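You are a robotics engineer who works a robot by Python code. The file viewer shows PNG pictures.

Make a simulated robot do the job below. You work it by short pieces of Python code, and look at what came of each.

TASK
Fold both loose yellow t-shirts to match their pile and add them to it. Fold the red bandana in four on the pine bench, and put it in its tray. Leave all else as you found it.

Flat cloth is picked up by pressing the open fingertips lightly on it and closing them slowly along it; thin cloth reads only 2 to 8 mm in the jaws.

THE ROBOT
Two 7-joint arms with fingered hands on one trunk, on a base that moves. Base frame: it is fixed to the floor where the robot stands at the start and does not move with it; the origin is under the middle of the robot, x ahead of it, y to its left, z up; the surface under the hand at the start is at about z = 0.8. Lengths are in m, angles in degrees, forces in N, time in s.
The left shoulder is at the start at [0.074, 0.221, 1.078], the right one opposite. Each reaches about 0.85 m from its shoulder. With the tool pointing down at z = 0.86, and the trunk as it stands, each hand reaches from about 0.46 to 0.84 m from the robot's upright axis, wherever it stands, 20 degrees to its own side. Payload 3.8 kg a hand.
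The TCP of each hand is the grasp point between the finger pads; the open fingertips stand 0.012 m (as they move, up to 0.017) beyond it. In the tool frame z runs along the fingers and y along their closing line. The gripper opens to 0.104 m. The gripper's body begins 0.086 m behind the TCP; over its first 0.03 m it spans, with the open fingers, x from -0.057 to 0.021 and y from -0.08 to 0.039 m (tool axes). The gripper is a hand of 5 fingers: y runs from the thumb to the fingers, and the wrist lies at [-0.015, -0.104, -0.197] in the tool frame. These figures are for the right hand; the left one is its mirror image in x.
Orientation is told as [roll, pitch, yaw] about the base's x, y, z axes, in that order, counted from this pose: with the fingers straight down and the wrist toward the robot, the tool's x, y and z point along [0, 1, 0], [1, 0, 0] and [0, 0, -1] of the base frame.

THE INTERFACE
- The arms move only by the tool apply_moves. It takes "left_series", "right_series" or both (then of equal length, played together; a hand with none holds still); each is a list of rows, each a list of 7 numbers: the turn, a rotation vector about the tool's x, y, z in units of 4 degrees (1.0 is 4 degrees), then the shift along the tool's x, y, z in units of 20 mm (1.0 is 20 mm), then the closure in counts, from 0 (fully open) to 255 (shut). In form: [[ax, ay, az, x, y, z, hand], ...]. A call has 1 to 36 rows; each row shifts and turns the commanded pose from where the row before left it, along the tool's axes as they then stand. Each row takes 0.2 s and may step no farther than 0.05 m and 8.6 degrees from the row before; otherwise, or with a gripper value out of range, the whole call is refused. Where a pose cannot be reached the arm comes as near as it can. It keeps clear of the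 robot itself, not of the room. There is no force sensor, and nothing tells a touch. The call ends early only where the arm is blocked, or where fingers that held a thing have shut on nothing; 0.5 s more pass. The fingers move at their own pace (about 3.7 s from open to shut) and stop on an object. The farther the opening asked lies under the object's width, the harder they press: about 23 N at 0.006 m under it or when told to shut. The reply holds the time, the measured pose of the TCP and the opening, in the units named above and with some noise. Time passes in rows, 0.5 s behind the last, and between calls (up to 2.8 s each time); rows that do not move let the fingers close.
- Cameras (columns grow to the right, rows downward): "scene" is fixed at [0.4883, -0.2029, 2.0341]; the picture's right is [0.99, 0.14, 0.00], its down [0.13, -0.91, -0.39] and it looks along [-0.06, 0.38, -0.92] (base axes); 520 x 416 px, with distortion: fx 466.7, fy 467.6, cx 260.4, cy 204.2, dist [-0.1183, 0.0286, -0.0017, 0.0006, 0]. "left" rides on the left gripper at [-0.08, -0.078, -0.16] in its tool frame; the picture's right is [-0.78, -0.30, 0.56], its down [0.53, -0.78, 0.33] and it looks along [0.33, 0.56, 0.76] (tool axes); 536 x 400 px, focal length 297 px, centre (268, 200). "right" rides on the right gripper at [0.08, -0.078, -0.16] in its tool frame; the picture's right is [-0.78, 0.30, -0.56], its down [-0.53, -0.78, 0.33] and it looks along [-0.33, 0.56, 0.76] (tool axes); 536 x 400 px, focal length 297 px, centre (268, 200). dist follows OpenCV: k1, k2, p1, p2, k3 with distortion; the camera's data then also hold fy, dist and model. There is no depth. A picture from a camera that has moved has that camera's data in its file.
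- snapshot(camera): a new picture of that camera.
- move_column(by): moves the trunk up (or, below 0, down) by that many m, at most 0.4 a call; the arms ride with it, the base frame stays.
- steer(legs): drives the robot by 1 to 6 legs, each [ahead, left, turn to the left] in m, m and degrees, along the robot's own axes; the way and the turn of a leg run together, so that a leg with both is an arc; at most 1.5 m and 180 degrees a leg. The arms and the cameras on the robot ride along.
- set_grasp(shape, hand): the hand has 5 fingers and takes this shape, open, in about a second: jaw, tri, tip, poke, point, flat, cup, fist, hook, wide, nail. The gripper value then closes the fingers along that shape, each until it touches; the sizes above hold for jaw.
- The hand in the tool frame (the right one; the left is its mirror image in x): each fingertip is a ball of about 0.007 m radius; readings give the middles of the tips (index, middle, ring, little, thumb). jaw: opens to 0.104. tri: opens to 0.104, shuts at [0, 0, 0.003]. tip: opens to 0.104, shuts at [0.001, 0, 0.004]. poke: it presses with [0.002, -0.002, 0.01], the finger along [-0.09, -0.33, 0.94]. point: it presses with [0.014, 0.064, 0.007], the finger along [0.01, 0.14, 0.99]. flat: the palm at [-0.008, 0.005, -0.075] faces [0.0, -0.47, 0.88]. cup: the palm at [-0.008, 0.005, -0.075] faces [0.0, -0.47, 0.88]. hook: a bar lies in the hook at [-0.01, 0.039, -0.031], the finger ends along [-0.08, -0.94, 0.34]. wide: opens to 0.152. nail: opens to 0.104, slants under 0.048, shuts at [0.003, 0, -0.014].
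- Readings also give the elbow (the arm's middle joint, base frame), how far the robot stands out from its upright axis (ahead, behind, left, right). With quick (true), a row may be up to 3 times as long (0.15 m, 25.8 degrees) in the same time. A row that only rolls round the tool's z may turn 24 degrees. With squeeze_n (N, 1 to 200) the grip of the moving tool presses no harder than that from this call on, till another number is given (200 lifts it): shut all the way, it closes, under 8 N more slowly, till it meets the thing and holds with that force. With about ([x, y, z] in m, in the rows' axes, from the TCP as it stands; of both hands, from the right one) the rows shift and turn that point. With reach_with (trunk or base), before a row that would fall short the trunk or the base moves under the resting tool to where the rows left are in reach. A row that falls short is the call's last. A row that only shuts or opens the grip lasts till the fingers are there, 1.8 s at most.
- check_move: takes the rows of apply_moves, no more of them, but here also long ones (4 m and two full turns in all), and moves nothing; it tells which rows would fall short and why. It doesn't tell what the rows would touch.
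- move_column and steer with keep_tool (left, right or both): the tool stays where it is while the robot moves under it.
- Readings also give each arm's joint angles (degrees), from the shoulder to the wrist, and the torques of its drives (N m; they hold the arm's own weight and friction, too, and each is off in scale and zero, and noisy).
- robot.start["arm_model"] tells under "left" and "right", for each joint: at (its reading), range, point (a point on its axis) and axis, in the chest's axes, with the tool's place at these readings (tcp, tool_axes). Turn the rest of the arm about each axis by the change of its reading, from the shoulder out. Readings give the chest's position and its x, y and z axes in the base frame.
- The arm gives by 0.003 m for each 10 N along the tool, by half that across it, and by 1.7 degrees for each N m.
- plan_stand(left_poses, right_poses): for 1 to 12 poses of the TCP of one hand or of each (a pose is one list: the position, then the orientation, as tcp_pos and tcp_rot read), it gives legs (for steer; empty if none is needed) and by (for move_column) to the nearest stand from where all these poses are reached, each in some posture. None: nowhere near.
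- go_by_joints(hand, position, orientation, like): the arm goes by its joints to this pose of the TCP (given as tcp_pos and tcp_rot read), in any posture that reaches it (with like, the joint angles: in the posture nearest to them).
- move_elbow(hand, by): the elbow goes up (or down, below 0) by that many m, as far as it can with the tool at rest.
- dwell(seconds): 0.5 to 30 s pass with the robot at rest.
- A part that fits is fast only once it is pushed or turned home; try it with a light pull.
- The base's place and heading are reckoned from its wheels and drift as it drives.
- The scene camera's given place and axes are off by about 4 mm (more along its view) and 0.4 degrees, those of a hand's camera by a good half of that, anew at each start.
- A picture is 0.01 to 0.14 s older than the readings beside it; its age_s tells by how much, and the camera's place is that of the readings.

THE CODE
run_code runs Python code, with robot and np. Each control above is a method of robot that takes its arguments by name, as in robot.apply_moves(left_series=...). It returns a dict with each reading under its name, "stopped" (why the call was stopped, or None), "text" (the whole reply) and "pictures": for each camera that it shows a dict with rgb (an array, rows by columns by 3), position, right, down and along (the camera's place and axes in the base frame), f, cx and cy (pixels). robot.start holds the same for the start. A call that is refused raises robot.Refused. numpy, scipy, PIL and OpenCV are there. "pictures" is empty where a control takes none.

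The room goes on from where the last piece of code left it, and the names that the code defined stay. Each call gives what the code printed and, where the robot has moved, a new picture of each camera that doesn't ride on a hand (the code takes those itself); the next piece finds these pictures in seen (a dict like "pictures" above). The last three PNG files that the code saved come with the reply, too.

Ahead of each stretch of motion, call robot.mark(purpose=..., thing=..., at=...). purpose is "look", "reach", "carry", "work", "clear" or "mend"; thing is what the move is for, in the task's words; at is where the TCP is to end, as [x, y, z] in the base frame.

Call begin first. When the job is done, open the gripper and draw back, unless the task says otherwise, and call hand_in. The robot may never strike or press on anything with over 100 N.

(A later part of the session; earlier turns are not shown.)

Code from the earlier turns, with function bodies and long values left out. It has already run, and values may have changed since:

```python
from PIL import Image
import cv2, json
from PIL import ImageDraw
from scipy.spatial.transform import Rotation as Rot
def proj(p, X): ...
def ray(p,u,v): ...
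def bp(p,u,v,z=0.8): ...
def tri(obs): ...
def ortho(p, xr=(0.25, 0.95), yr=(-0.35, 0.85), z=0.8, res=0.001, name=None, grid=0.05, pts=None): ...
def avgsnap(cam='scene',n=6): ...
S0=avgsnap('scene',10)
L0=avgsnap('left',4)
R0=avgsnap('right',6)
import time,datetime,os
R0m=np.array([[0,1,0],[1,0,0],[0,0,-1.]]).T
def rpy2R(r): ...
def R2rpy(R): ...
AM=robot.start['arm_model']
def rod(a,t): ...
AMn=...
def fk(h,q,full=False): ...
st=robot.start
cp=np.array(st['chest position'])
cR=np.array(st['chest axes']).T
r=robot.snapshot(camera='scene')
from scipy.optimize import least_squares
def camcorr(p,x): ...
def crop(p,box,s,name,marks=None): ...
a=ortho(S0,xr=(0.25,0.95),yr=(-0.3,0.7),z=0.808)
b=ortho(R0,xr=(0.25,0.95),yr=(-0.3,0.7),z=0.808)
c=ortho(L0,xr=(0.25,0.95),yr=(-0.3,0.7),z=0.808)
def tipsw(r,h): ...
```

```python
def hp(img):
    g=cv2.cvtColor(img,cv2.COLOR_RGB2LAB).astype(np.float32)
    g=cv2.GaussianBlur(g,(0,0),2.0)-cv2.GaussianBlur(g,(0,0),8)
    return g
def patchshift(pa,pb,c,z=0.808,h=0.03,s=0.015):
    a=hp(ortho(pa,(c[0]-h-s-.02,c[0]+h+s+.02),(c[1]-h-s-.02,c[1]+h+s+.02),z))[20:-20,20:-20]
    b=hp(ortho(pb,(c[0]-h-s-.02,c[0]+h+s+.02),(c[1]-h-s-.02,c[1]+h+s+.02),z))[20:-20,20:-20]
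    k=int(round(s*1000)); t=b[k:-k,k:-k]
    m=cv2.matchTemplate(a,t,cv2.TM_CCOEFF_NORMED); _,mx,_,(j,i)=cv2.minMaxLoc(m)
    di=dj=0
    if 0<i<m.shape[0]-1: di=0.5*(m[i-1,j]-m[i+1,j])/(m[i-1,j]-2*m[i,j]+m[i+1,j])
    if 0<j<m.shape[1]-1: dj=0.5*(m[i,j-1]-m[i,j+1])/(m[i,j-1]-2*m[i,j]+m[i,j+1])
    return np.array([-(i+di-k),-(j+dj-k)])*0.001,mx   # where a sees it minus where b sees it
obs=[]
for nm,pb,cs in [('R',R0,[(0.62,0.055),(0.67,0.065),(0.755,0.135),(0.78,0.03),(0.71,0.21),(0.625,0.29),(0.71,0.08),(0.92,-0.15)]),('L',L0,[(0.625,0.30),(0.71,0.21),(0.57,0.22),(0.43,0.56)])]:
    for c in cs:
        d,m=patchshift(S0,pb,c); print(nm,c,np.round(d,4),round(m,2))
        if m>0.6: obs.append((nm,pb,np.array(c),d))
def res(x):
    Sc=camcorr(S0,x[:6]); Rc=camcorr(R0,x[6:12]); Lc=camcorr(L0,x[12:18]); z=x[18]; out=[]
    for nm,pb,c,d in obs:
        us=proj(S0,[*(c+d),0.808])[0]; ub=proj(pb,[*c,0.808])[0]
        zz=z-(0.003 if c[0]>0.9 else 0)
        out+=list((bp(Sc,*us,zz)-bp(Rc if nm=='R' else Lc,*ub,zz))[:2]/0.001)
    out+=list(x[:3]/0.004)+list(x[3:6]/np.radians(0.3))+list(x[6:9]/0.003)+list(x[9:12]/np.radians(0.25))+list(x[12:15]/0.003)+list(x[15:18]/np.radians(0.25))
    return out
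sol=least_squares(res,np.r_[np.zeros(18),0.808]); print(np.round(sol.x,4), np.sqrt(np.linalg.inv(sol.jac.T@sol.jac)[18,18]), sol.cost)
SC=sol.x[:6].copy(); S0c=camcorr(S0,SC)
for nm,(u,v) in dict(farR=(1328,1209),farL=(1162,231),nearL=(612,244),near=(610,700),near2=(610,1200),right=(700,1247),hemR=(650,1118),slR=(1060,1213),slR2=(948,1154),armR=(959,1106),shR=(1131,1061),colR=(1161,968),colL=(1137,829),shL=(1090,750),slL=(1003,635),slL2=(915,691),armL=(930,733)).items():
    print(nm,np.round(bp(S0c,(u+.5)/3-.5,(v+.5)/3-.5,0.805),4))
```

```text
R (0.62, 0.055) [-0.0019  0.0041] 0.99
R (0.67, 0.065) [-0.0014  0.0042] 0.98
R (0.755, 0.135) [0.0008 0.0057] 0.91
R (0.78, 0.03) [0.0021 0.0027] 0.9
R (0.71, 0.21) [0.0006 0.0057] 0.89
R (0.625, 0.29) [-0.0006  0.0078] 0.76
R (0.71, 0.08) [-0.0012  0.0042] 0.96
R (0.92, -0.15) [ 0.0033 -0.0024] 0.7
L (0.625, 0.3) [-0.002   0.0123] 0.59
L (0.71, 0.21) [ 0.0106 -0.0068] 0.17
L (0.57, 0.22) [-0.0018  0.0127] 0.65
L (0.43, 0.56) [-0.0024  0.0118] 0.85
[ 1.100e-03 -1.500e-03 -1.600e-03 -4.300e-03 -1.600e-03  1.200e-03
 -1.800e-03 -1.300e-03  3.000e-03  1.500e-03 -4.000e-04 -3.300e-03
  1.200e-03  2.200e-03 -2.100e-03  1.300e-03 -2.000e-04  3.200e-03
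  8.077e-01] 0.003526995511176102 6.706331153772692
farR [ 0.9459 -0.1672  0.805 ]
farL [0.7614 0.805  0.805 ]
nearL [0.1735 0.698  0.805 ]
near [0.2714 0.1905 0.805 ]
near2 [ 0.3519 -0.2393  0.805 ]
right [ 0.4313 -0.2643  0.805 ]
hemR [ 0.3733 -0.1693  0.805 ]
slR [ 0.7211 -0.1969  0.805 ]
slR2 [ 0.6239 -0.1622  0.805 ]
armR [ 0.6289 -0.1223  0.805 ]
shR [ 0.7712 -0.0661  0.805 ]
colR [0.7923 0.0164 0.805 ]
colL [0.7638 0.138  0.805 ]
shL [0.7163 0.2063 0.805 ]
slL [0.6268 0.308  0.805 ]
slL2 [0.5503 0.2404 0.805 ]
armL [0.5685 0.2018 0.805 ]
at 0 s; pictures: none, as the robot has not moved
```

```python
TH=10.76
RB=Rot.from_euler('z',TH,degrees=True).as_matrix()   # bench axes (U,V,z) in base
def B(U,V,z): return RB@np.array([U,V,z])
def toB(X): return np.array(X)@RB
ZT=0.805
def ik(h,p,R,q0,cp,cR,iters=60,wn=0.02,qpref=None):
    pc=cR.T@(np.array(p)-cp); Rc=cR.T@R; q=np.array(q0,float); rg=AMn[h]['rg']
    for it in range(iters):
        pp,RR,pts,axs=fk(h,q,True)
        e=np.r_[pc-pp,0.3*Rot.from_matrix(Rc@RR.T).as_rotvec()]
        if np.linalg.norm(e)<3e-4: break
        J=np.vstack([np.cross(axs,pp-pts).T,0.3*axs.T])
        free=np.ones(7)
        for k in range(2):
            Jf=J*free; dq=Jf.T@np.linalg.solve(Jf@Jf.T+1e-4*np.eye(6),e)
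            qn=q+np.degrees(dq); bad=((qn<rg[:,0]+3)&(dq<0))|((qn>rg[:,1]-3)&(dq>0))
            if not bad.any(): break
            free[bad]=0
        m=np.abs(dq).max(); dq*=min(1,0.3/m) if m>0 else 1
        q=np.clip(q+np.degrees(dq),rg[:,0]+3,rg[:,1]-3)
    return q,np.linalg.norm(e)
def TR(yaw,pitch=0,side=0,out=0):
    """tool rotation in base: yaw relative to the bench; pitch: fingers lean toward +U (world); side: lean toward +V; out: lean about tool y"""
    return RB@Rot.from_euler('x',side,degrees=True).as_matrix()@Rot.from_euler('y',-pitch,degrees=True).as_matrix()@Rot.from_euler('z',yaw,degrees=True).as_matrix()@R0m@Rot.from_euler('y',out,degrees=True).as_matrix()
def rows_between(p0,R0_,p1,R1,g):
    return list(Rot.from_matrix(R0_.T@R1).as_rotvec(degrees=True)/4)+list(R0_.T@(p1-p0)/0.02)+[g]
cmd={h:(np.array(st[h+'_tcp_pos']),rpy2R(st[h+'_tcp_rot'])) for h in ['left','right']}
def chk1(h,p,R):
    r=robot.check_move(**{h+'_series':[rows_between(*cmd[h],p,R,0)]}); t=r['text'].split('\n')[0]
    return t
for h,sg in [('right',1),('left',-1)]:
  for (U,V) in [(0.35,-0.135-sg*0.14),(0.35,-0.135-sg*0.07),(0.73,-0.072-sg*0.13),(0.76,-0.285),(0.76,0.015),(0.45,-0.33),(0.45,0.07)]:
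    s=''
    for yaw in [-45,0,30,60,90]:
        t=chk1(h,B(U,V,0.818),TR(sg*yaw))
        s+=f' {yaw}:'+('ok' if 'every' in t else ('alt' if 'another posture' in t else 'no'))
    print(h,U,round(V,3),s)
print(chk1('right',B(0.35,-0.275,0.818),TR(0)))
print(chk1('left',B(0.35,0.005,0.818),TR(0)))
print(chk1('left',B(0.35,0.005,0.818),TR(-60)))
```

```text
right 0.35 -0.275  -45:no 0:no 30:ok 60:alt 90:alt
right 0.35 -0.205  -45:ok 0:no 30:no 60:alt 90:alt
right 0.73 -0.202  -45:ok 0:ok 30:alt 60:no 90:no
right 0.76 -0.285  -45:no 0:no 30:no 60:no 90:no
right 0.76 0.015  -45:no 0:no 30:no 60:no 90:no
right 0.45 -0.33  -45:ok 0:ok 30:alt 60:alt 90:alt
right 0.45 0.07  -45:ok 0:ok 30:ok 60:ok 90:alt
left 0.35 0.005  -45:alt 0:no 30:no 60:no 90:alt
left 0.35 -0.065  -45:alt 0:alt 30:alt 60:alt 90:no
left 0.73 0.058  -45:alt 0:ok 30:ok 60:ok 90:no
left 0.76 -0.285  -45:no 0:no 30:no 60:no 90:no
left 0.76 0.015  -45:ok 0:ok 30:ok 60:ok 90:no
left 0.45 -0.33  -45:no 0:no 30:no 60:alt 90:alt
left 0.45 0.07  -45:no 0:alt 30:alt 60:ok 90:ok
right hand would fall short: row 1 (row 1: joint 4 at its end (1 is at the shoulder); short by 0.122 m and 4.0 degrees; the last pose is in reach with the trunk moved by 0.05 m; with reach_with the robot looks for a place from which the rows are in reach)
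left hand would fall short: row 1 (row 1: joint 4 at its end (1 is at the shoulder); short by 0.328 m and 8.0 degrees; the last pose is in reach with the trunk moved by 0.05 m; with reach_with the robot looks for a place from which the rows are in reach)
left hand would fall short: row 1 (row 1: joint 4 at its end (1 is at the shoulder); short by 0.286 m and 31.0 degrees; the last pose is in reach with the trunk moved by 0.05 m; with reach_with the robot looks for a place from which the rows are in reach)
at 0 s; pictures: scene
```

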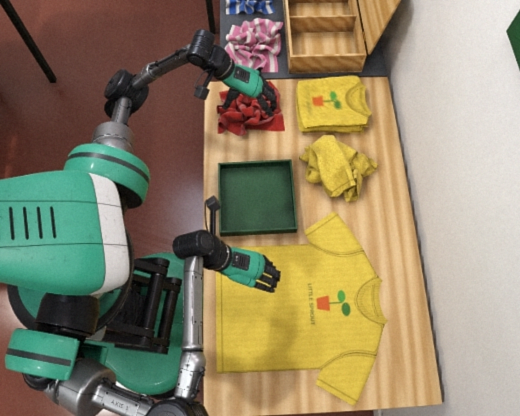

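```python
from scipy.interpolate import PchipInterpolator, CubicSpline
HS=['left','right']
grip={'left':0,'right':0}
last=dict(st)
def G(op): return float(np.clip(255*(1-op/0.104),0,255))
def sync(r,hands=HS):
    for h in hands: cmd[h]=(np.array(r[h+'_tcp_pos'],float),rpy2R(r[h+'_tcp_rot']))
def show(r,tips=False):
    global last
    last=r
    print('t',r['t'],'stopped',r['stopped'],'chest',r['chest position'],'base',r['robot x, y, heading'])
    for h in HS:
        p=np.array(r[h+'_tcp_pos']); R=rpy2R(r[h+'_tcp_rot'])
        print(' ',h,'B',np.round(toB(p),4),'err mm',np.round(1000*toB(p-cmd[h][0]),1),'deg',np.round(Rot.from_matrix(cmd[h][1].T@R).as_rotvec(degrees=True),1),'gap',r[h+'_finger_gap'],'q',r[h+'_joint angles'],'tq',r[h+'_joint torques'])
        if tips: print('     tips',r[h+'_fingertips'])
def plan(L=None,R=None,v=0.2,w=32,ease=True,durs=None,start=None):
    """L,R: lists of waypoints (pos in bench frame or None, rotation or None, grip or None), equal length"""
    W={'left':L,'right':R}; hs=[h for h in HS if W[h] is not None]; n=len(W[hs[0]]); K={}
    for h in hs:
        s0=start[h] if start else (cmd[h][0],cmd[h][1],grip[h])
        ps=[s0[0]]; Rs=[s0[1]]; gs=[s0[2]]
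        for wp in W[h]:
            wp=tuple(wp)+(None,)*(3-len(wp))
            ps.append(ps[-1] if wp[0] is None else B(*wp[0])); Rs.append(Rs[-1] if wp[1] is None else wp[1]); gs.append(gs[-1] if wp[2] is None else wp[2])
        K[h]=(np.array(ps),Rs,np.array(gs,float))
    d=[]
    for i in range(n):
        t=0.1
        for h in hs:
            ps,Rs,gs=K[h]
            t=max(t,np.linalg.norm(ps[i+1]-ps[i])/v,np.degrees(Rot.from_matrix(Rs[i].T@Rs[i+1]).magnitude())/w,abs(gs[i+1]-gs[i])/75)
        if durs is not None and durs[i]: t=max(t,durs[i])
        d.append(t)
    T=np.r_[0,np.cumsum(d)]; ta=min(0.5,T[-1]) if ease else 0
    N=max(1,int(np.ceil((T[-1]+ta)/0.2-1e-6)))
    while True:
        tt=np.linspace(0,T[-1]+ta,N+1); Te=T[-1]+ta
        s=tt if ta==0 else np.where(tt<ta,tt**2/(2*ta),np.where(tt>Te-ta,T[-1]-(Te-tt)**2/(2*ta),tt-ta/2))
        s=np.clip(s,0,T[-1]); out={}; ok=True
        for h in hs:
            ps,Rs,gs=K[h]
            pp=PchipInterpolator(T,ps@RB)(s)@RB.T if n>1 else ps[0]+np.outer(s/T[-1],ps[1]-ps[0])
            qs=np.array([Rot.from_matrix(x).as_quat() for x in Rs])
            for i in range(1,len(qs)):
                if qs[i]@qs[i-1]<0: qs[i]*=-1
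            RR=Rot.from_quat(PchipInterpolator(T,qs)(s)).as_matrix(); gg=np.interp(s,T,gs)
            rows=[rows_between(pp[i],RR[i],pp[i+1],RR[i+1],float(np.clip(round(gg[i+1]),0,255))) for i in range(N)]
            a=np.array(rows)
            if np.linalg.norm(a[:,:3],axis=1).max()>8.4/4 or np.linalg.norm(a[:,3:6],axis=1).max()>0.049/0.02: ok=False
            out[h]=dict(rows=rows,p=pp,R=RR,g=gg)
        if ok: return out
        N+=1
def cat(*pls):
    out={}
    for h in pls[0]:
        out[h]=dict(rows=sum([p[h]['rows'] for p in pls],[]),**{k:np.concatenate([pls[0][h][k]]+[p[h][k][1:] for p in pls[1:]]) for k in ['p','R','g']})
    return out
def endof(pl): return {h:(pl[h]['p'][-1],pl[h]['R'][-1],pl[h]['g'][-1]) for h in pl}
def check(pl,quiet=False):
    hs=list(pl); N=len(pl[hs[0]]['rows']); idx=np.unique(np.round(np.linspace(0,N,min(N,36)+1)).astype(int))
    kw={h+'_series':[rows_between(pl[h]['p'][a],pl[h]['R'][a],pl[h]['p'][b],pl[h]['R'][b],pl[h]['rows'][b-1][6]) for a,b in zip(idx[:-1],idx[1:])] for h in hs}
    t=robot.check_move(**kw)['text']; t='\n'.join(l for l in t.split('\n') if 'fingertips at' not in l)
    if not quiet: print('check',N,'rows:',t)
    return t.startswith('every row')
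def run(pl,chk=True,tips=False,**kw):
    if chk and not check(pl,True):
        check(pl); raise RuntimeError('not reachable')
    hs=list(pl); N=len(pl[hs[0]]['rows']); nc=int(np.ceil(N/36)); cuts=np.round(np.linspace(0,N,nc+1)).astype(int)
    for a,b in zip(cuts[:-1],cuts[1:]):
        r=robot.apply_moves(**{h+'_series':[[float(x) for x in row] for row in pl[h]['rows'][a:b]] for h in hs},**kw)
        for h in hs: cmd[h]=(pl[h]['p'][b].copy(),pl[h]['R'][b].copy()); grip[h]=pl[h]['rows'][b-1][6]
        if r['stopped']:
            show(r,tips); print(r['text']); sync(r,hs); raise RuntimeError('stopped')
    show(r,tips); return r
def mark(purpose,thing,at): robot.mark(purpose=purpose,thing=thing,at=[float(x) for x in B(*at)])
def chest(): return np.array(last['chest position']),np.array(last['chest axes']).T
qn={'left':[30,35,45,80,45,-70,0],'right':[30,35,45,80,45,-70,0]}
for q0 in ([30,35,-45,80,45,-70,0],[30,35,45,80,-45,-70,0],[30,35,-45,80,-45,-70,0]):
    q,e=ik('right',B(0.69,-0.207,0.92),TR(0),q0,cp,cR); p,R,pts,axs=fk('right',q,True); print(np.round(q),round(e,4),np.round(cp+cR@pts[3],3))
print('pile top corner',tri([(S0c,305.5,127),(L0,531/2,433/2)]),'low',tri([(S0c,301,131.5),(L0,555/2,447/2)]))
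for nm,uv in dict(a=(208,540),b=(150,172),c=(620,125),d=(700,515),e=(730,430),f=(688,208)).items(): print(nm,np.round(toB(bp(S0c,280+uv[0]/8-.5,60+uv[1]/8-.5,0.84)),3))
for nm,uv in dict(a=(890,687),b=(875,479),c=(655,490),d=(660,697)).items(): print('tray',nm,np.round(toB(bp(S0c,uv[0]/3-.33,uv[1]/3-.33,0.843)),3))
```

```text
[ 80.  10. -39.  65.  32. -82.  20.] 0.0002 [ 0.351 -0.254  0.987]
[ 72. -17.   5.  65. -11. -87.  -6.] 0.0 [ 0.329 -0.136  0.959]
[ 72.  -9.  -8.  65.   1. -88.   2.] 0.0001 [ 0.336 -0.172  0.956]
pile top corner (array([0.51581936, 0.55129161, 0.83560561]), [array([-0.2,  0.6]), array([-1.2,  0.1])]) low (array([0.50431311, 0.54434738, 0.81850822]), [array([-0.2,  0.5]), array([-1.2,  0.1])])
a [0.61  0.445 0.84 ]
b [0.601 0.613 0.84 ]
c [0.79 0.63 0.84]
d [0.796 0.449 0.84 ]
e [0.813 0.486 0.84 ]
f [0.811 0.589 0.84 ]
tray a [0.559 0.125 0.843]
tray b [0.56  0.336 0.843]
tray c [0.349 0.333 0.843]
tray d [0.352 0.124 0.843]
at 0 s; pictures: none, as the robot has not moved
```

```python
q,e=ik('right',B(0.66,-0.207,0.93),TR(0),[85,25,-70,75,60,-70,40],cp,cR); print(np.round(q),e)
mark('reach','flat yellow t-shirt',(0.708,-0.207,0.82))
r=robot.go_by_joints(hand='right',position=[float(x) for x in B(0.66,-0.207,0.93)],orientation=[0,0,TH],like=[float(x) for x in q])
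cmd['right']=(B(0.66,-0.207,0.93),TR(0)); show(r)
pl=plan(L=[((0.60,0.20,0.98),TR(0),G(0.075)),((0.706,0.063,0.86),TR(0),G(0.045))],
        R=[((0.68,-0.207,0.905),TR(0),G(0.075)),((0.708,-0.207,0.86),TR(0),G(0.045))])
r=run(pl,tips=True)
def hands(n=3,s=2):
    out={}
    for h in HS:
        out[h]=avgsnap(h,n)
    Image.fromarray(np.hstack([cv2.resize(out[h]['rgb'],None,fx=1.6,fy=1.6,interpolation=cv2.INTER_CUBIC) for h in HS])).save('hands.png')
    return out
H1=hands()
```

```text
[ 95.  26. -69.  76.  57. -74.  36.] 0.0002905081895349289
t 4.5 stopped None chest [0.035, 0.0001, 1.0863] base [0.0023, -0.0012, 0.0]
  left B [0.4413 0.3879 1.0247] err mm [-0.1 -0.1  0.2] deg [0. 0. 0.] gap 0.1036 q [-23.3, 64.7, 78.8, 123.1, 86.7, -97.4, 8.3] tq [3.58, 9.7, 5.59, 0.55, -0.06, 0.69, 0.17]
  right B [ 0.6599 -0.2073  0.9297] err mm [-0.1 -0.3 -0.3] deg [-0.1  0.1  0.2] gap 0.1038 q [93.7, 26.0, -67.5, 75.7, 55.8, -75.0, 35.6] tq [16.95, -0.48, 5.53, 3.18, -0.43, 0.71, -0.01]
t 8.1 stopped None chest [0.0353, 0.0, 1.0859] base [0.0023, -0.0012, 0.0]
  left B [0.7062 0.0628 0.8604] err mm [ 0.2 -0.2  0.4] deg [-0.1 -0.1 -0.2] gap 0.0449 q [-58.8, 143.7, 60.0, 83.2, 71.8, -54.1, 67.9] tq [16.22, 0.43, 7.12, -1.8, -0.61, 0.28, 0.22]
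     tips [[-0.0057, 0.0305, 0.0036], [0.011, 0.0301, 0.0037], [0.0271, 0.0302, -0.0001], [0.0421, 0.0318, -0.0112], [-0.0003, -0.0305, 0.0035]]
  right B [ 0.7088 -0.2073  0.8596] err mm [ 0.8 -0.3 -0.4] deg [-0.1  0.1  0.1] gap 0.0436 q [90.2, 16.9, -69.1, 57.4, 53.3, -64.2, 29.1] tq [18.67, -0.71, 4.09, 4.0, -0.41, 0.72, 0.02]
     tips [[0.006, 0.0281, 0.0041], [-0.0109, 0.0292, 0.0044], [-0.027, 0.0306, 0.0007], [-0.0428, 0.0321, -0.012], [-0.0004, -0.0286, 0.0025]]
at 8 s; pictures: scene, hands.png
```

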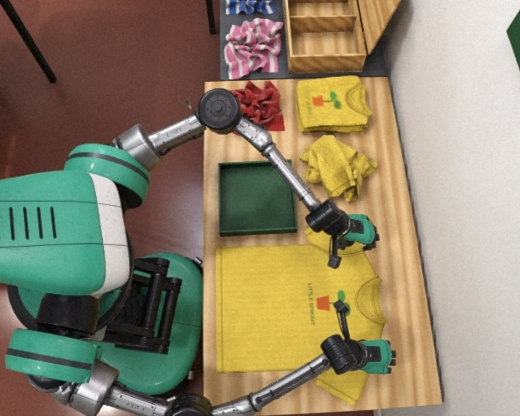

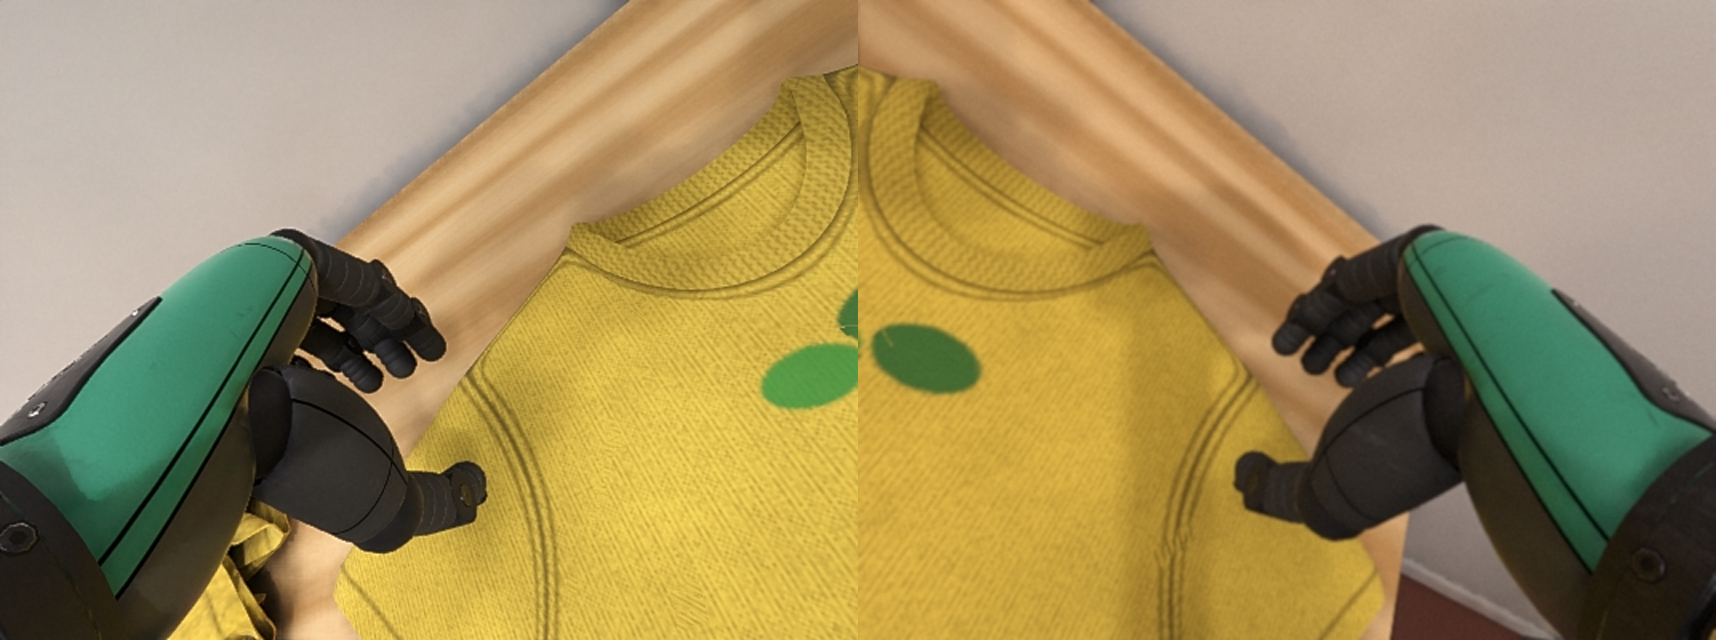

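```python
def hp16(u,v): return ((u%857.6 if u>858 else u)+.5)/1.6-.5,(v+.5)/1.6-.5
for nm,a,b in [('colL',(579,223),(859+-1,66)),('colR',(787,78),(1147,226))]:
    pass
Lh,Rh=H1['left'],H1['right']
for z in [0.800,0.804,0.808,0.812]:
    print(z,[ (np.round(patchshift(Lh,Rh,c,z,h=0.02,s=0.012)[0],4),round(patchshift(Lh,Rh,c,z,h=0.02,s=0.012)[1],2)) for c in [(0.745,0.075),(0.73,0.06)]], np.round(patchshift(R0,Rh,(0.76,0.03),z)[0],4),np.round(patchshift(R0,Lh,(0.745,0.125),z)[0],4))
def orthoB(p,Ur=(0.28,0.92),Vr=(-0.42,0.2),z=0.807,res=0.0007,name=None,pts=None,grid=0.05,lines=None):
    q=dict(p)
    for k in ['position','right','down','along']: q[k]=toB(p[k])
    img=ortho(q,Ur,Vr,z,res,name,grid,pts)
    if name and lines is not None:
        im=Image.open(name); d=ImageDraw.Draw(im)
        for ln in lines: d.line([((Vr[1]-a[1])/res,(Ur[1]-a[0])/res) for a in ln],fill=(255,0,255))
        im.save(name)
    return img
tp=[toB(x) for h in HS for x in tipsw(last,h)]
orthoB(Lh,(0.6,0.82),(-0.15,0.15),name='a.png',pts=tp,res=0.0004); orthoB(Rh,(0.6,0.82),(-0.3,0.0),name='b.png',pts=tp,res=0.0004)
Image.fromarray(np.hstack([np.array(Image.open('a.png'))[:550,:750],np.array(Image.open('b.png'))[:550,:750]])).save('o.png')
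def sym(U,Vc,d,z,pitch=0,yaw=0,g=None):
    return ((U,Vc+d,z),TR(-yaw,pitch),g),((U,Vc-d,z),TR(yaw,pitch),g)
def plan2(ws,**k): return plan(L=[w[0] for w in ws],R=[w[1] for w in ws],**k)
ws=[sym(0.707,-0.072,0.135,0.817),sym(0.70,-0.08,0.135,0.95,15),sym(0.73,-0.11,0.135,1.12,40),sym(0.79,-0.135,0.135,1.23,55)]
check(plan2(ws))
ws+= [sym(0.60,-0.135,0.135,1.03,35),sym(0.45,-0.135,0.135,0.9,15,20)]
check(plan2(ws))
ws+= [sym(0.37,-0.135,0.135,0.83,0,30)]
check(plan2(ws))
```

```text
0.8 [(array([-0.001 , -0.0049], dtype=float32), 0.96), (array([-0.0024,  0.0029], dtype=float32), 0.51)] [-0.0005 -0.0023] [ 0.0021 -0.0005]
0.804 [(array([-0.0013, -0.0033], dtype=float32), 0.96), (array([-0.0023,  0.0041], dtype=float32), 0.54)] [-0.0034 -0.0003] [-0.0007 -0.    ]
0.808 [(array([-0.0017, -0.0007], dtype=float32), 0.96), (array([-0.0029,  0.0058], dtype=float32), 0.56)] [-0.0062  0.0017] [-0.003  0.001]
0.812 [(array([-0.0021,  0.0011], dtype=float32), 0.96), (array([-0.0027,  0.0065], dtype=float32), 0.57)] [-0.009   0.0038] [-0.0054  0.002 ]
check 16 rows: left hand would fall short: row 14, 15, 16 (row 14: joint 2 at its end (1 is at the shoulder); short by 0.007 m and 1.0 degrees; another posture of the arm reaches the last pose; with reach_with the robot looks for a place from which the rows are in reach)
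check 29 rows: left hand would fall short: row 14, 27, 28 (row 14: joint 2 at its end (1 is at the shoulder); short by 0.029 m and 3.0 degrees; the last pose is in reach with the trunk moved by 0.05 m; with reach_with the robot looks for a place from which the rows are in reach)
check 32 rows: left hand would fall short: row 14, 27, 28, 29, 30 (row 14: joint 2 at its end (1 is at the shoulder); short by 0.029 m and 3.0 degrees; the last pose is in reach with the trunk moved by 0.05 m; with reach_with the robot looks for a place from which the rows are in reach)
at 8 s; pictures: scene, a.png, b.png, o.png
```

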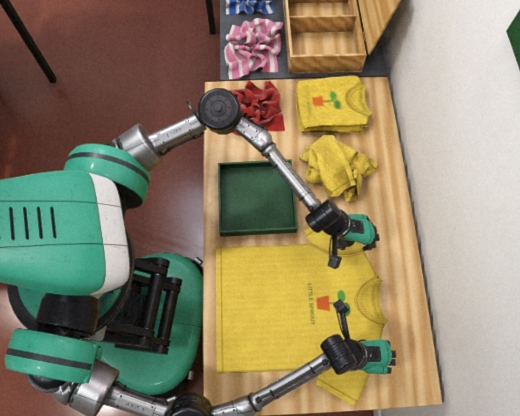

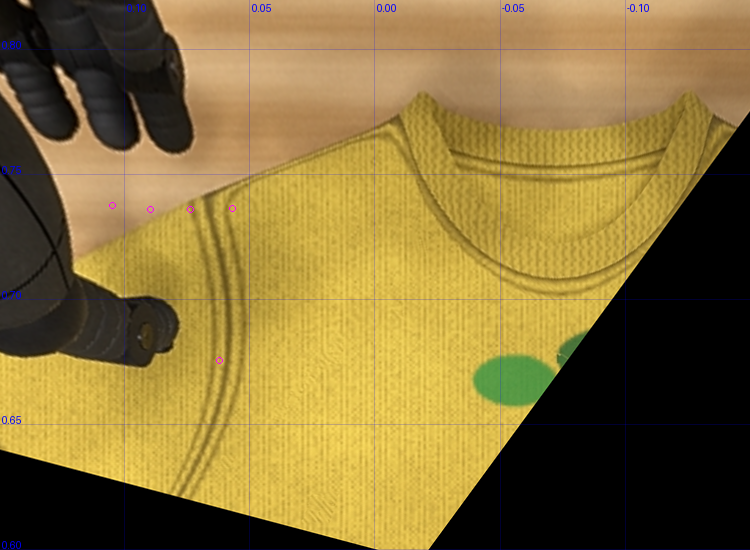

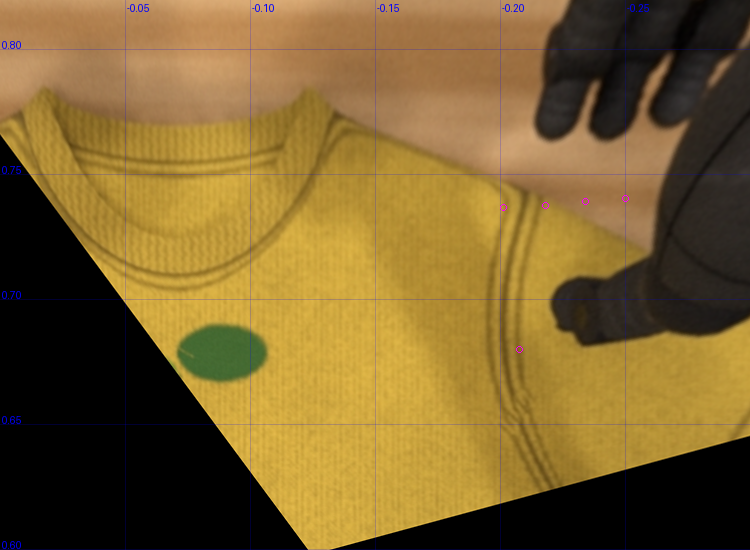

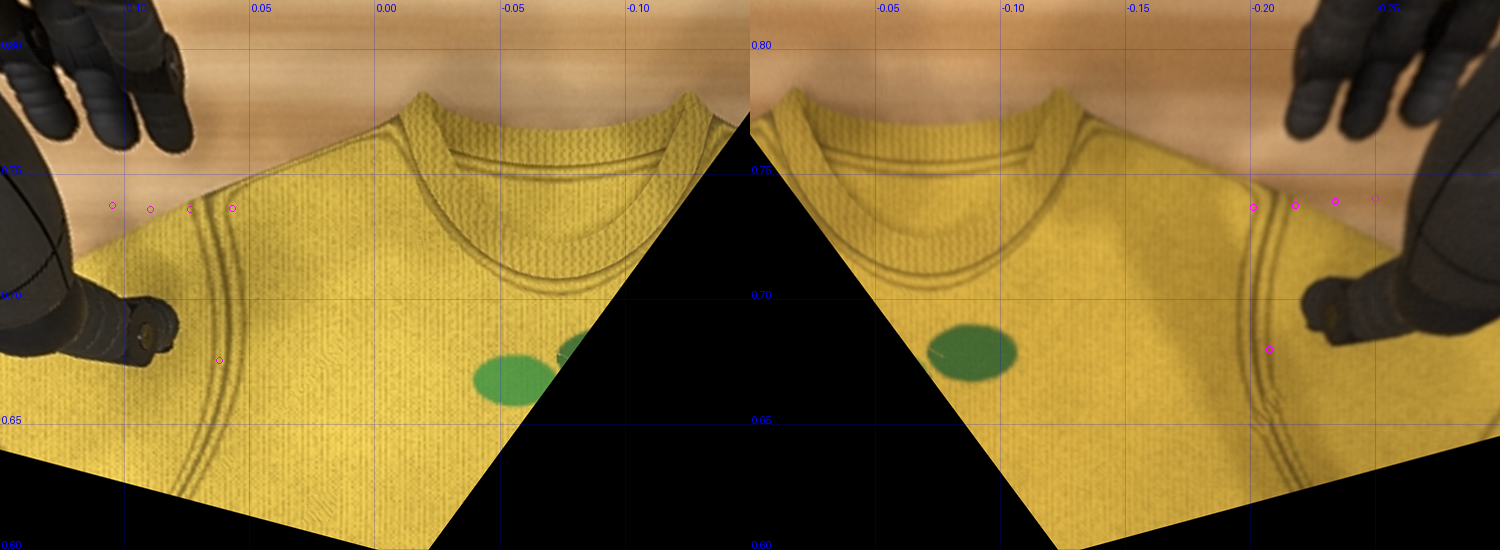

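```python
def TW(yaw,pitch,roll=0):
    """pitch the tool (about its own x), then turn about the vertical"""
    return RB@Rot.from_euler('z',yaw,degrees=True).as_matrix()@Rot.from_euler('y',-pitch,degrees=True).as_matrix()@Rot.from_euler('z',roll,degrees=True).as_matrix()@R0m
def symw(U,Vc,d,z,pitch=0,yaw=0,g=None):
    return ((U,Vc+d,z),TW(-yaw,pitch),g),((U,Vc-d,z),TW(yaw,pitch),g)
for y in [10,20,30]:
  for Uf in [0.77,0.79]:
    ws=[symw(0.707,-0.072,0.135,0.817,0,10),symw(0.70,-0.08,0.135,0.95,15,y),symw(0.73,-0.11,0.135,1.12,40,y),symw(Uf,-0.135,0.135,1.22,55,y),symw(0.60,-0.135,0.135,1.03,30,y)]
    print(y,Uf,end=' '); check(plan2(ws))
q0=np.array(last['left_joint angles'])
q1,e=ik('left',B(0.706,0.063,0.88),TR(0),[95,26,-69,76,57,-74,36],*chest()); print(np.round(q1),e)
for s in np.linspace(0,1,9):
    p,R=fk('left',q0+(q1-q0)*s); print(np.round(toB(chest()[0]+chest()[1]@p),3))
```

```text
10 0.77 check 28 rows: every row is in reach
10 0.79 check 30 rows: every row is in reach
20 0.77 check 28 rows: every row is in reach
20 0.79 check 30 rows: every row is in reach
30 0.77 check 29 rows: every row is in reach
30 0.79 check 31 rows: every row is in reach
[ 90.  39. -71.  83.  49. -76.  53.] 5.31955274284699e-06
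[0.706 0.063 0.861]
[0.743 0.272 0.947]
[0.704 0.447 0.985]
[0.643 0.549 0.951]
[0.61  0.559 0.871]
[0.622 0.483 0.799]
[0.661 0.35  0.775]
[0.696 0.198 0.808]
[0.706 0.063 0.88 ]
at 8 s; pictures: scene
```

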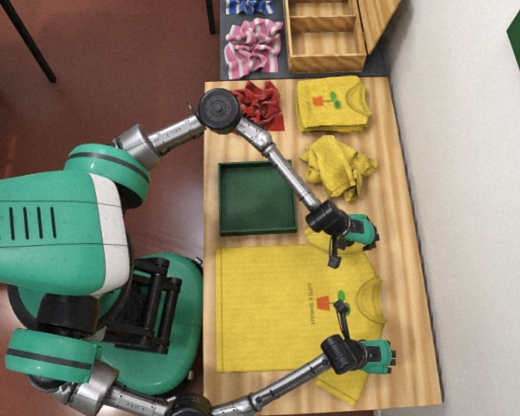

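```python
def fz(r,h):
    """least-squares upward force on the TCP from the torque readings (offset by gravity; use differences)"""
    cp_,cR_=np.array(r['chest position']),np.array(r['chest axes']).T
    p,R,pts,axs=fk(h,r[h+'_joint angles'],True); J=np.cross(axs,p-pts)@cR_.T
    jz=J[:,2]; return -(jz@np.array(r[h+'_joint torques']))/(jz@jz)
mark('reach','flat yellow t-shirt',(0.706,-0.207,0.816))
r=run(plan2([symw(0.706,-0.072,0.135,0.823,0,10)],v=0.06),tips=True)
b={h:fz(r,h) for h in HS}; print(b)
for z in [0.8195,0.816]:
    r=run(plan2([symw(0.706,-0.072,0.135,z,0,10)],v=0.03,ease=False),tips=True,chk=False)
    d={h:round(fz(r,h)-b[h],2) for h in HS}; print(z,d)
    if max(d.values())>3: break
H=hands()
```

```text
t 9.7 stopped None chest [0.0352, -0.0001, 1.0859] base [0.0023, -0.0012, 0.0]
  left B [0.7063 0.0629 0.8237] err mm [ 0.3 -0.1  0.7] deg [0.1 0.  0.1] gap 0.0449 q [-62.6, 142.3, 59.0, 82.2, 72.5, -45.0, 57.6] tq [15.9, 0.3, 7.05, -1.57, -0.51, 0.43, 0.18]
     tips [[-0.0057, 0.0305, 0.0036], [0.011, 0.0301, 0.0037], [0.0271, 0.0302, -0.0001], [0.0421, 0.0318, -0.0112], [-0.0003, -0.0305, 0.0035]]
  right B [ 0.7064 -0.2075  0.8226] err mm [ 0.4 -0.5 -0.4] deg [0.1 0.  0.3] gap 0.044 q [86.4, 17.3, -67.9, 55.0, 58.1, -58.5, 15.5] tq [18.16, -0.32, 3.94, 4.45, -0.3, 0.8, 0.06]
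     tips [[0.006, 0.0281, 0.0041], [-0.0109, 0.0292, 0.0044], [-0.027, 0.0306, 0.0007], [-0.0428, 0.0321, -0.012], [0.0002, -0.0299, 0.0026]]
{'left': np.float64(-23.150793475853497), 'right': np.float64(-24.116057959642824)}
t 10.5 stopped None chest [0.0353, 0.0, 1.0859] base [0.0023, -0.0012, 0.0]
  left B [0.7067 0.0631 0.82  ] err mm [0.7 0.1 0.5] deg [0.1 0.  0.1] gap 0.0449 q [-62.9, 142.4, 58.8, 81.9, 72.3, -44.7, 57.8] tq [16.21, 1.18, 7.13, -1.68, -0.42, 0.33, 0.18]
     tips [[-0.0057, 0.0305, 0.0036], [0.011, 0.0301, 0.0037], [0.0271, 0.0302, -0.0001], [0.0421, 0.0318, -0.0112], [-0.0003, -0.0305, 0.0035]]
  right B [ 0.7068 -0.2065  0.8191] err mm [ 0.8  0.5 -0.4] deg [0.1 0.  0.3] gap 0.044 q [86.2, 17.0, -67.9, 54.5, 57.9, -58.2, 15.5] tq [18.25, -0.6, 3.87, 4.27, -0.24, 0.83, 0.01]
     tips [[0.006, 0.0281, 0.0041], [-0.0109, 0.0292, 0.0044], [-0.027, 0.0306, 0.0007], [-0.0428, 0.0321, -0.012], [0.0002, -0.0299, 0.0026]]
0.8195 {'left': np.float64(-0.42), 'right': np.float64(-0.06)}
t 11.2 stopped None chest [0.0352, -0.0001, 1.0859] base [0.0023, -0.0012, 0.0]
  left B [0.7061 0.0632 0.8166] err mm [0.1 0.2 0.6] deg [0.1 0.  0.1] gap 0.0449 q [-63.2, 142.5, 58.6, 82.0, 71.9, -44.4, 58.3] tq [16.03, 1.18, 7.32, -1.97, -0.33, 0.4, 0.12]
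     tips [[-0.0057, 0.0305, 0.0036], [0.011, 0.0301, 0.0037], [0.0271, 0.0302, -0.0001], [0.0421, 0.0318, -0.0112], [-0.0003, -0.0305, 0.0035]]
  right B [ 0.706  -0.207   0.8155] err mm [-0.  -0.  -0.5] deg [0.1 0.  0.4] gap 0.044 q [85.8, 17.1, -68.0, 54.6, 57.7, -57.9, 15.6] tq [18.56, -1.17, 4.02, 3.9, -0.17, 0.85, -0.03]
     tips [[0.006, 0.0281, 0.0041], [-0.0109, 0.0292, 0.0044], [-0.027, 0.0306, 0.0007], [-0.0428, 0.0321, -0.012], [0.0002, -0.0299, 0.0026]]
0.816 {'left': np.float64(-0.47), 'right': np.float64(-0.45)}
at 11 s; pictures: scene, hands.png
```

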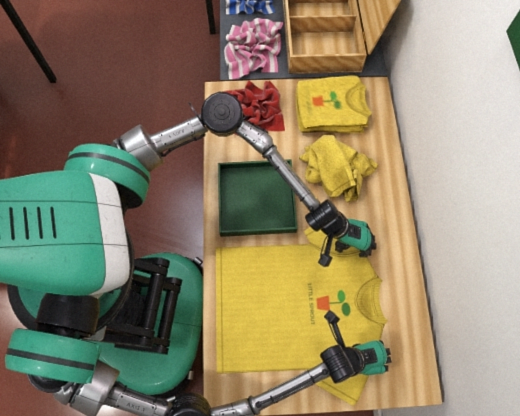

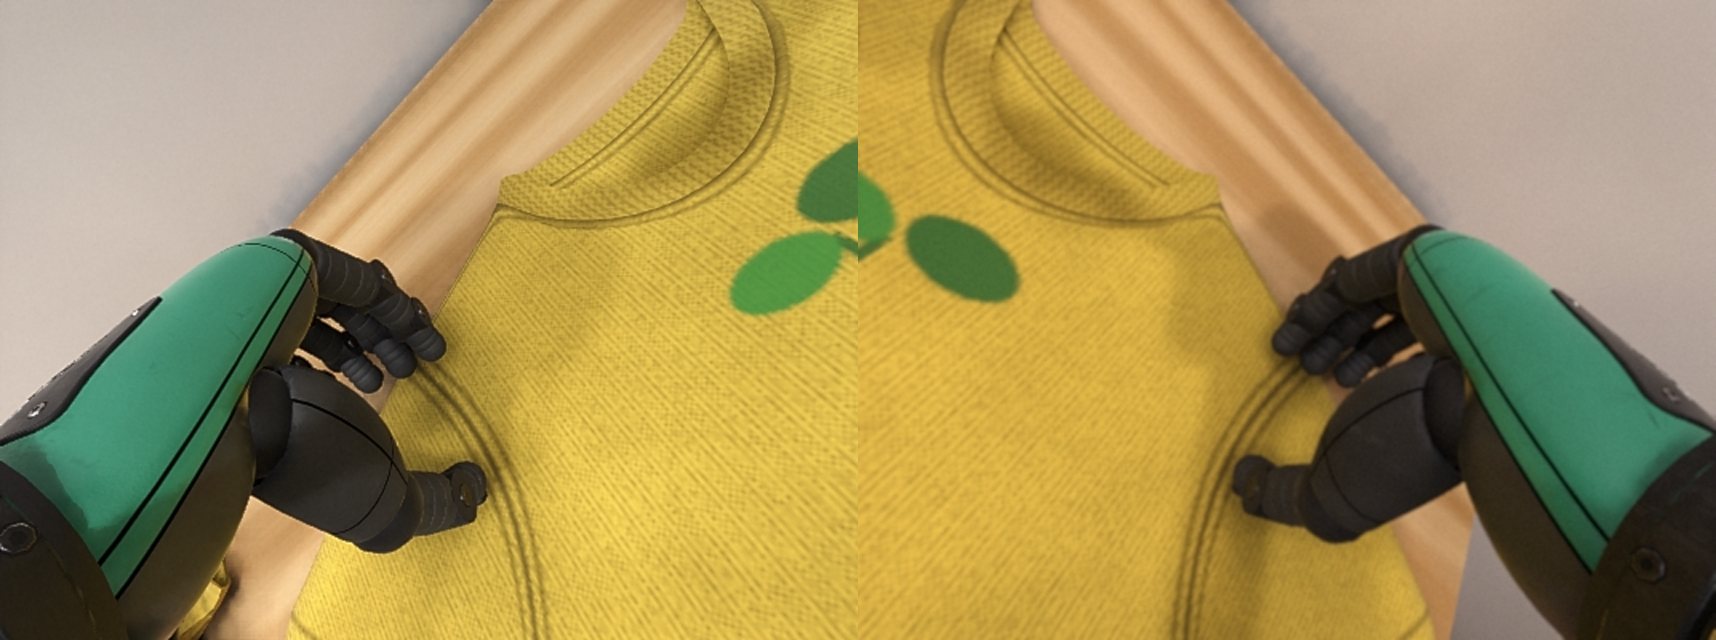

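```python
zz={h:0.816 for h in HS}; d={h:0 for h in HS}
for it in range(4):
    for h in HS:
        if d[h]<2.0: zz[h]-=0.003
    r=run(plan(L=[((0.706,0.063,zz['left']),)],R=[((0.706,-0.207,zz['right']),)],v=0.03,ease=False),tips=True,chk=False)
    d={h:round(fz(r,h)-b[h],2) for h in HS}; print(zz,d)
    if min(d.values())>2: break
H=hands()
```

```text
t 11.8 stopped None chest [0.0351, -0.0001, 1.0859] base [0.0023, -0.0012, 0.0]
  left B [0.7068 0.0631 0.8137] err mm [0.8 0.1 0.7] deg [0.1 0.  0.1] gap 0.0449 q [-63.5, 142.7, 58.5, 81.6, 71.8, -44.1, 58.3] tq [15.75, 1.23, 6.9, -2.02, -0.46, 0.42, 0.2]
     tips [[-0.0057, 0.0305, 0.0036], [0.011, 0.0301, 0.0037], [0.0271, 0.0302, -0.0001], [0.0421, 0.0318, -0.0112], [-0.0003, -0.0305, 0.0035]]
  right B [ 0.7065 -0.207   0.8137] err mm [ 0.5 -0.   0.7] deg [0.  0.  0.3] gap 0.0438 q [85.7, 17.0, -68.0, 54.3, 57.7, -57.6, 15.4] tq [17.44, -0.6, 3.55, 4.34, -0.25, 0.74, 0.02]
     tips [[0.006, 0.0281, 0.0041], [-0.0109, 0.0292, 0.0044], [-0.027, 0.0306, 0.0007], [-0.0428, 0.0321, -0.012], [0.0002, -0.0299, 0.0026]]
{'left': 0.813, 'right': 0.813} {'left': np.float64(0.11), 'right': np.float64(1.01)}
t 12.4 stopped None chest [0.0339, -0.0002, 1.0863] base [0.0023, -0.0012, 0.0]
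  left B [0.7061 0.063  0.813 ] err mm [ 0.1 -0.   3. ] deg [0.  0.  0.1] gap 0.0451 q [-63.7, 142.8, 58.4, 81.5, 71.6, -43.9, 58.5] tq [14.42, 0.45, 5.63, -0.97, -0.28, 0.16, 0.18]
     tips [[-0.0057, 0.0305, 0.0036], [0.011, 0.0301, 0.0037], [0.0271, 0.0302, -0.0001], [0.0421, 0.0318, -0.0112], [-0.0003, -0.0305, 0.0035]]
  right B [ 0.7067 -0.2069  0.8132] err mm [0.7 0.1 3.2] deg [-0.1 -0.   0.3] gap 0.0444 q [85.6, 16.9, -68.0, 54.1, 57.6, -57.3, 15.4] tq [15.77, -1.09, 2.41, 3.77, -0.11, 0.32, -0.02]
     tips [[0.006, 0.0281, 0.0041], [-0.0109, 0.0292, 0.0044], [-0.027, 0.0306, 0.0007], [-0.0428, 0.0321, -0.012], [0.0002, -0.0299, 0.0026]]
{'left': 0.8099999999999999, 'right': 0.8099999999999999} {'left': np.float64(2.79), 'right': np.float64(3.76)}
at 12 s; pictures: scene, hands.png
```

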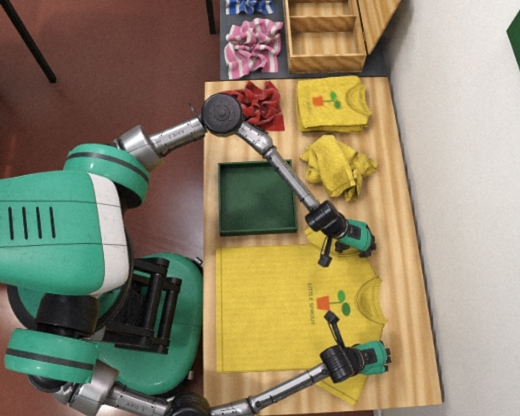

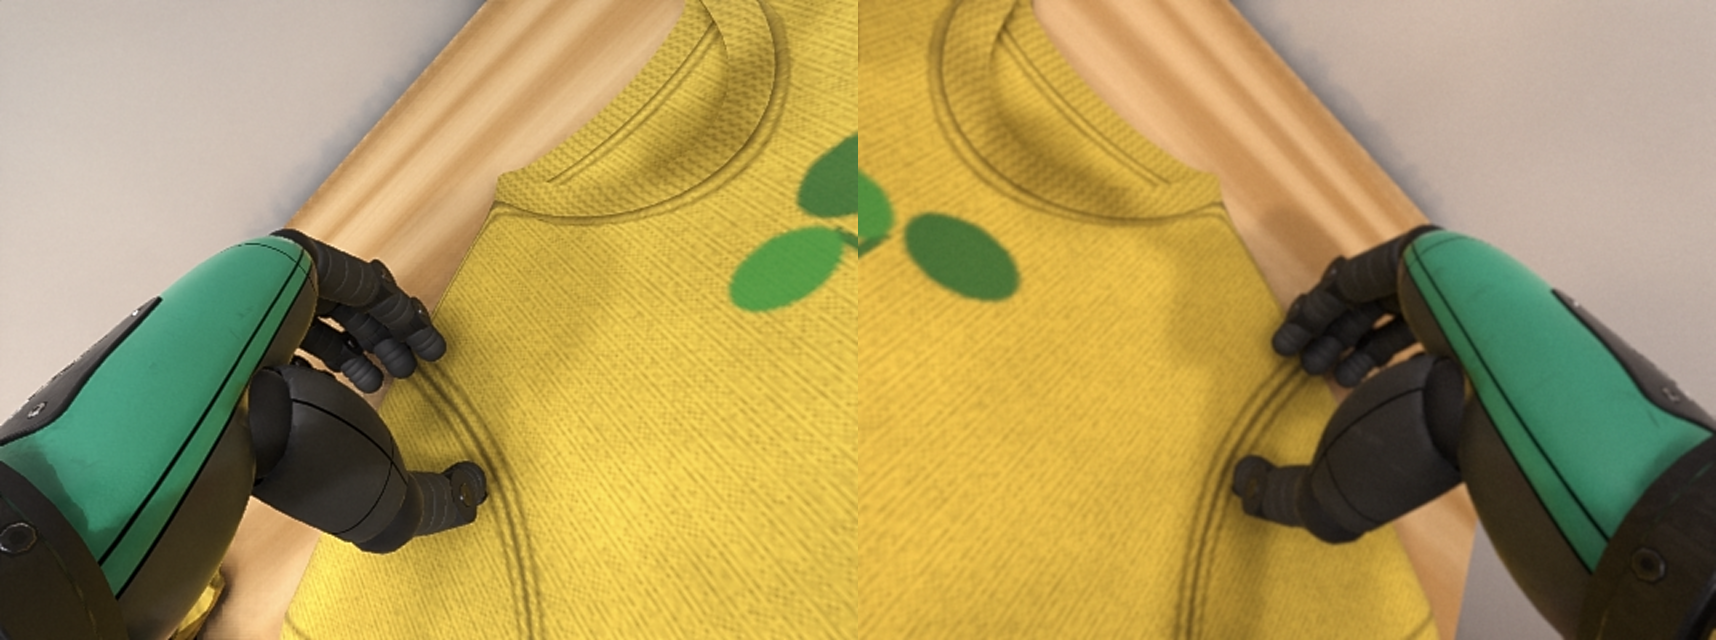

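```python
def close(hs=HS,to=255,dur=2.2,**kw):
    pl=plan(**{('L' if h=='left' else 'R'):[(None,None,to)] for h in hs},durs=[dur],ease=False)
    return run(pl,chk=False,tips=True,**kw)
r=close()
H=hands(); os.replace('hands.png','hands_a.png')
mark('work','flat yellow t-shirt (turn over)',(0.37,-0.27,0.83))
r=run(plan2([symw(0.70,-0.072,0.135,0.88,5,10)],v=0.1),tips=True)
H=hands()
```

```text
t 15.9 stopped None chest [0.0338, -0.0002, 1.0862] base [0.0023, -0.0012, 0.0]
  left B [0.7056 0.0632 0.8127] err mm [-0.4  0.2  2.7] deg [-0.1 -0.   0.1] gap 0.0084 q [-63.6, 142.7, 58.4, 81.8, 71.3, -43.8, 58.8] tq [14.6, 0.22, 5.56, -1.28, -0.3, 0.06, 0.16]
     tips [[-0.0058, 0.0132, 0.0038], [0.0117, 0.0116, 0.0028], [0.0273, 0.0088, 0.0], [0.043, 0.0109, -0.0126], [-0.0016, -0.0014, -0.0011]]
  right B [ 0.706  -0.2072  0.8124] err mm [ 0.  -0.2  2.4] deg [-0.1 -0.   0.4] gap 0.0097 q [85.4, 17.0, -68.0, 54.3, 57.5, -57.3, 15.4] tq [15.83, -0.68, 2.53, 3.49, -0.06, 0.36, -0.05]
     tips [[0.0069, 0.0114, 0.0032], [-0.0111, 0.0106, 0.0035], [-0.027, 0.0079, 0.0003], [-0.0433, 0.01, -0.0117], [0.0016, -0.0029, -0.0014]]
t 17.9 stopped None chest [0.0353, 0.0001, 1.0859] base [0.0023, -0.0012, 0.0]
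  left B [0.7003 0.063  0.8808] err mm [ 0.3 -0.   0.8] deg [0.1 0.1 0.1] gap 0.0048 q [-56.7, 138.0, 60.5, 89.9, 68.2, -48.3, 61.3] tq [15.13, 1.78, 7.43, -2.12, -0.48, 0.35, 0.1]
     tips [[-0.0073, 0.013, 0.0043], [0.0108, 0.0108, 0.0025], [0.0266, 0.005, -0.0001], [0.0432, 0.0074, -0.0123], [-0.0023, -0.0013, 0.0007]]
  right B [ 0.7009 -0.2077  0.8801] err mm [ 0.9 -0.7  0.1] deg [-0.1  0.  -0.1] gap 0.0033 q [88.7, 23.2, -67.0, 66.0, 57.3, -59.9, 20.2] tq [17.56, -0.1, 5.02, 4.0, -0.45, 0.93, 0.04]
     tips [[0.0082, 0.011, 0.004], [-0.0108, 0.0067, 0.0029], [-0.0268, 0.0036, -0.0002], [-0.0427, 0.0064, -0.0117], [0.003, -0.0025, -0.0004]]
at 19 s; pictures: scene, hands_a.png, hands.png
```

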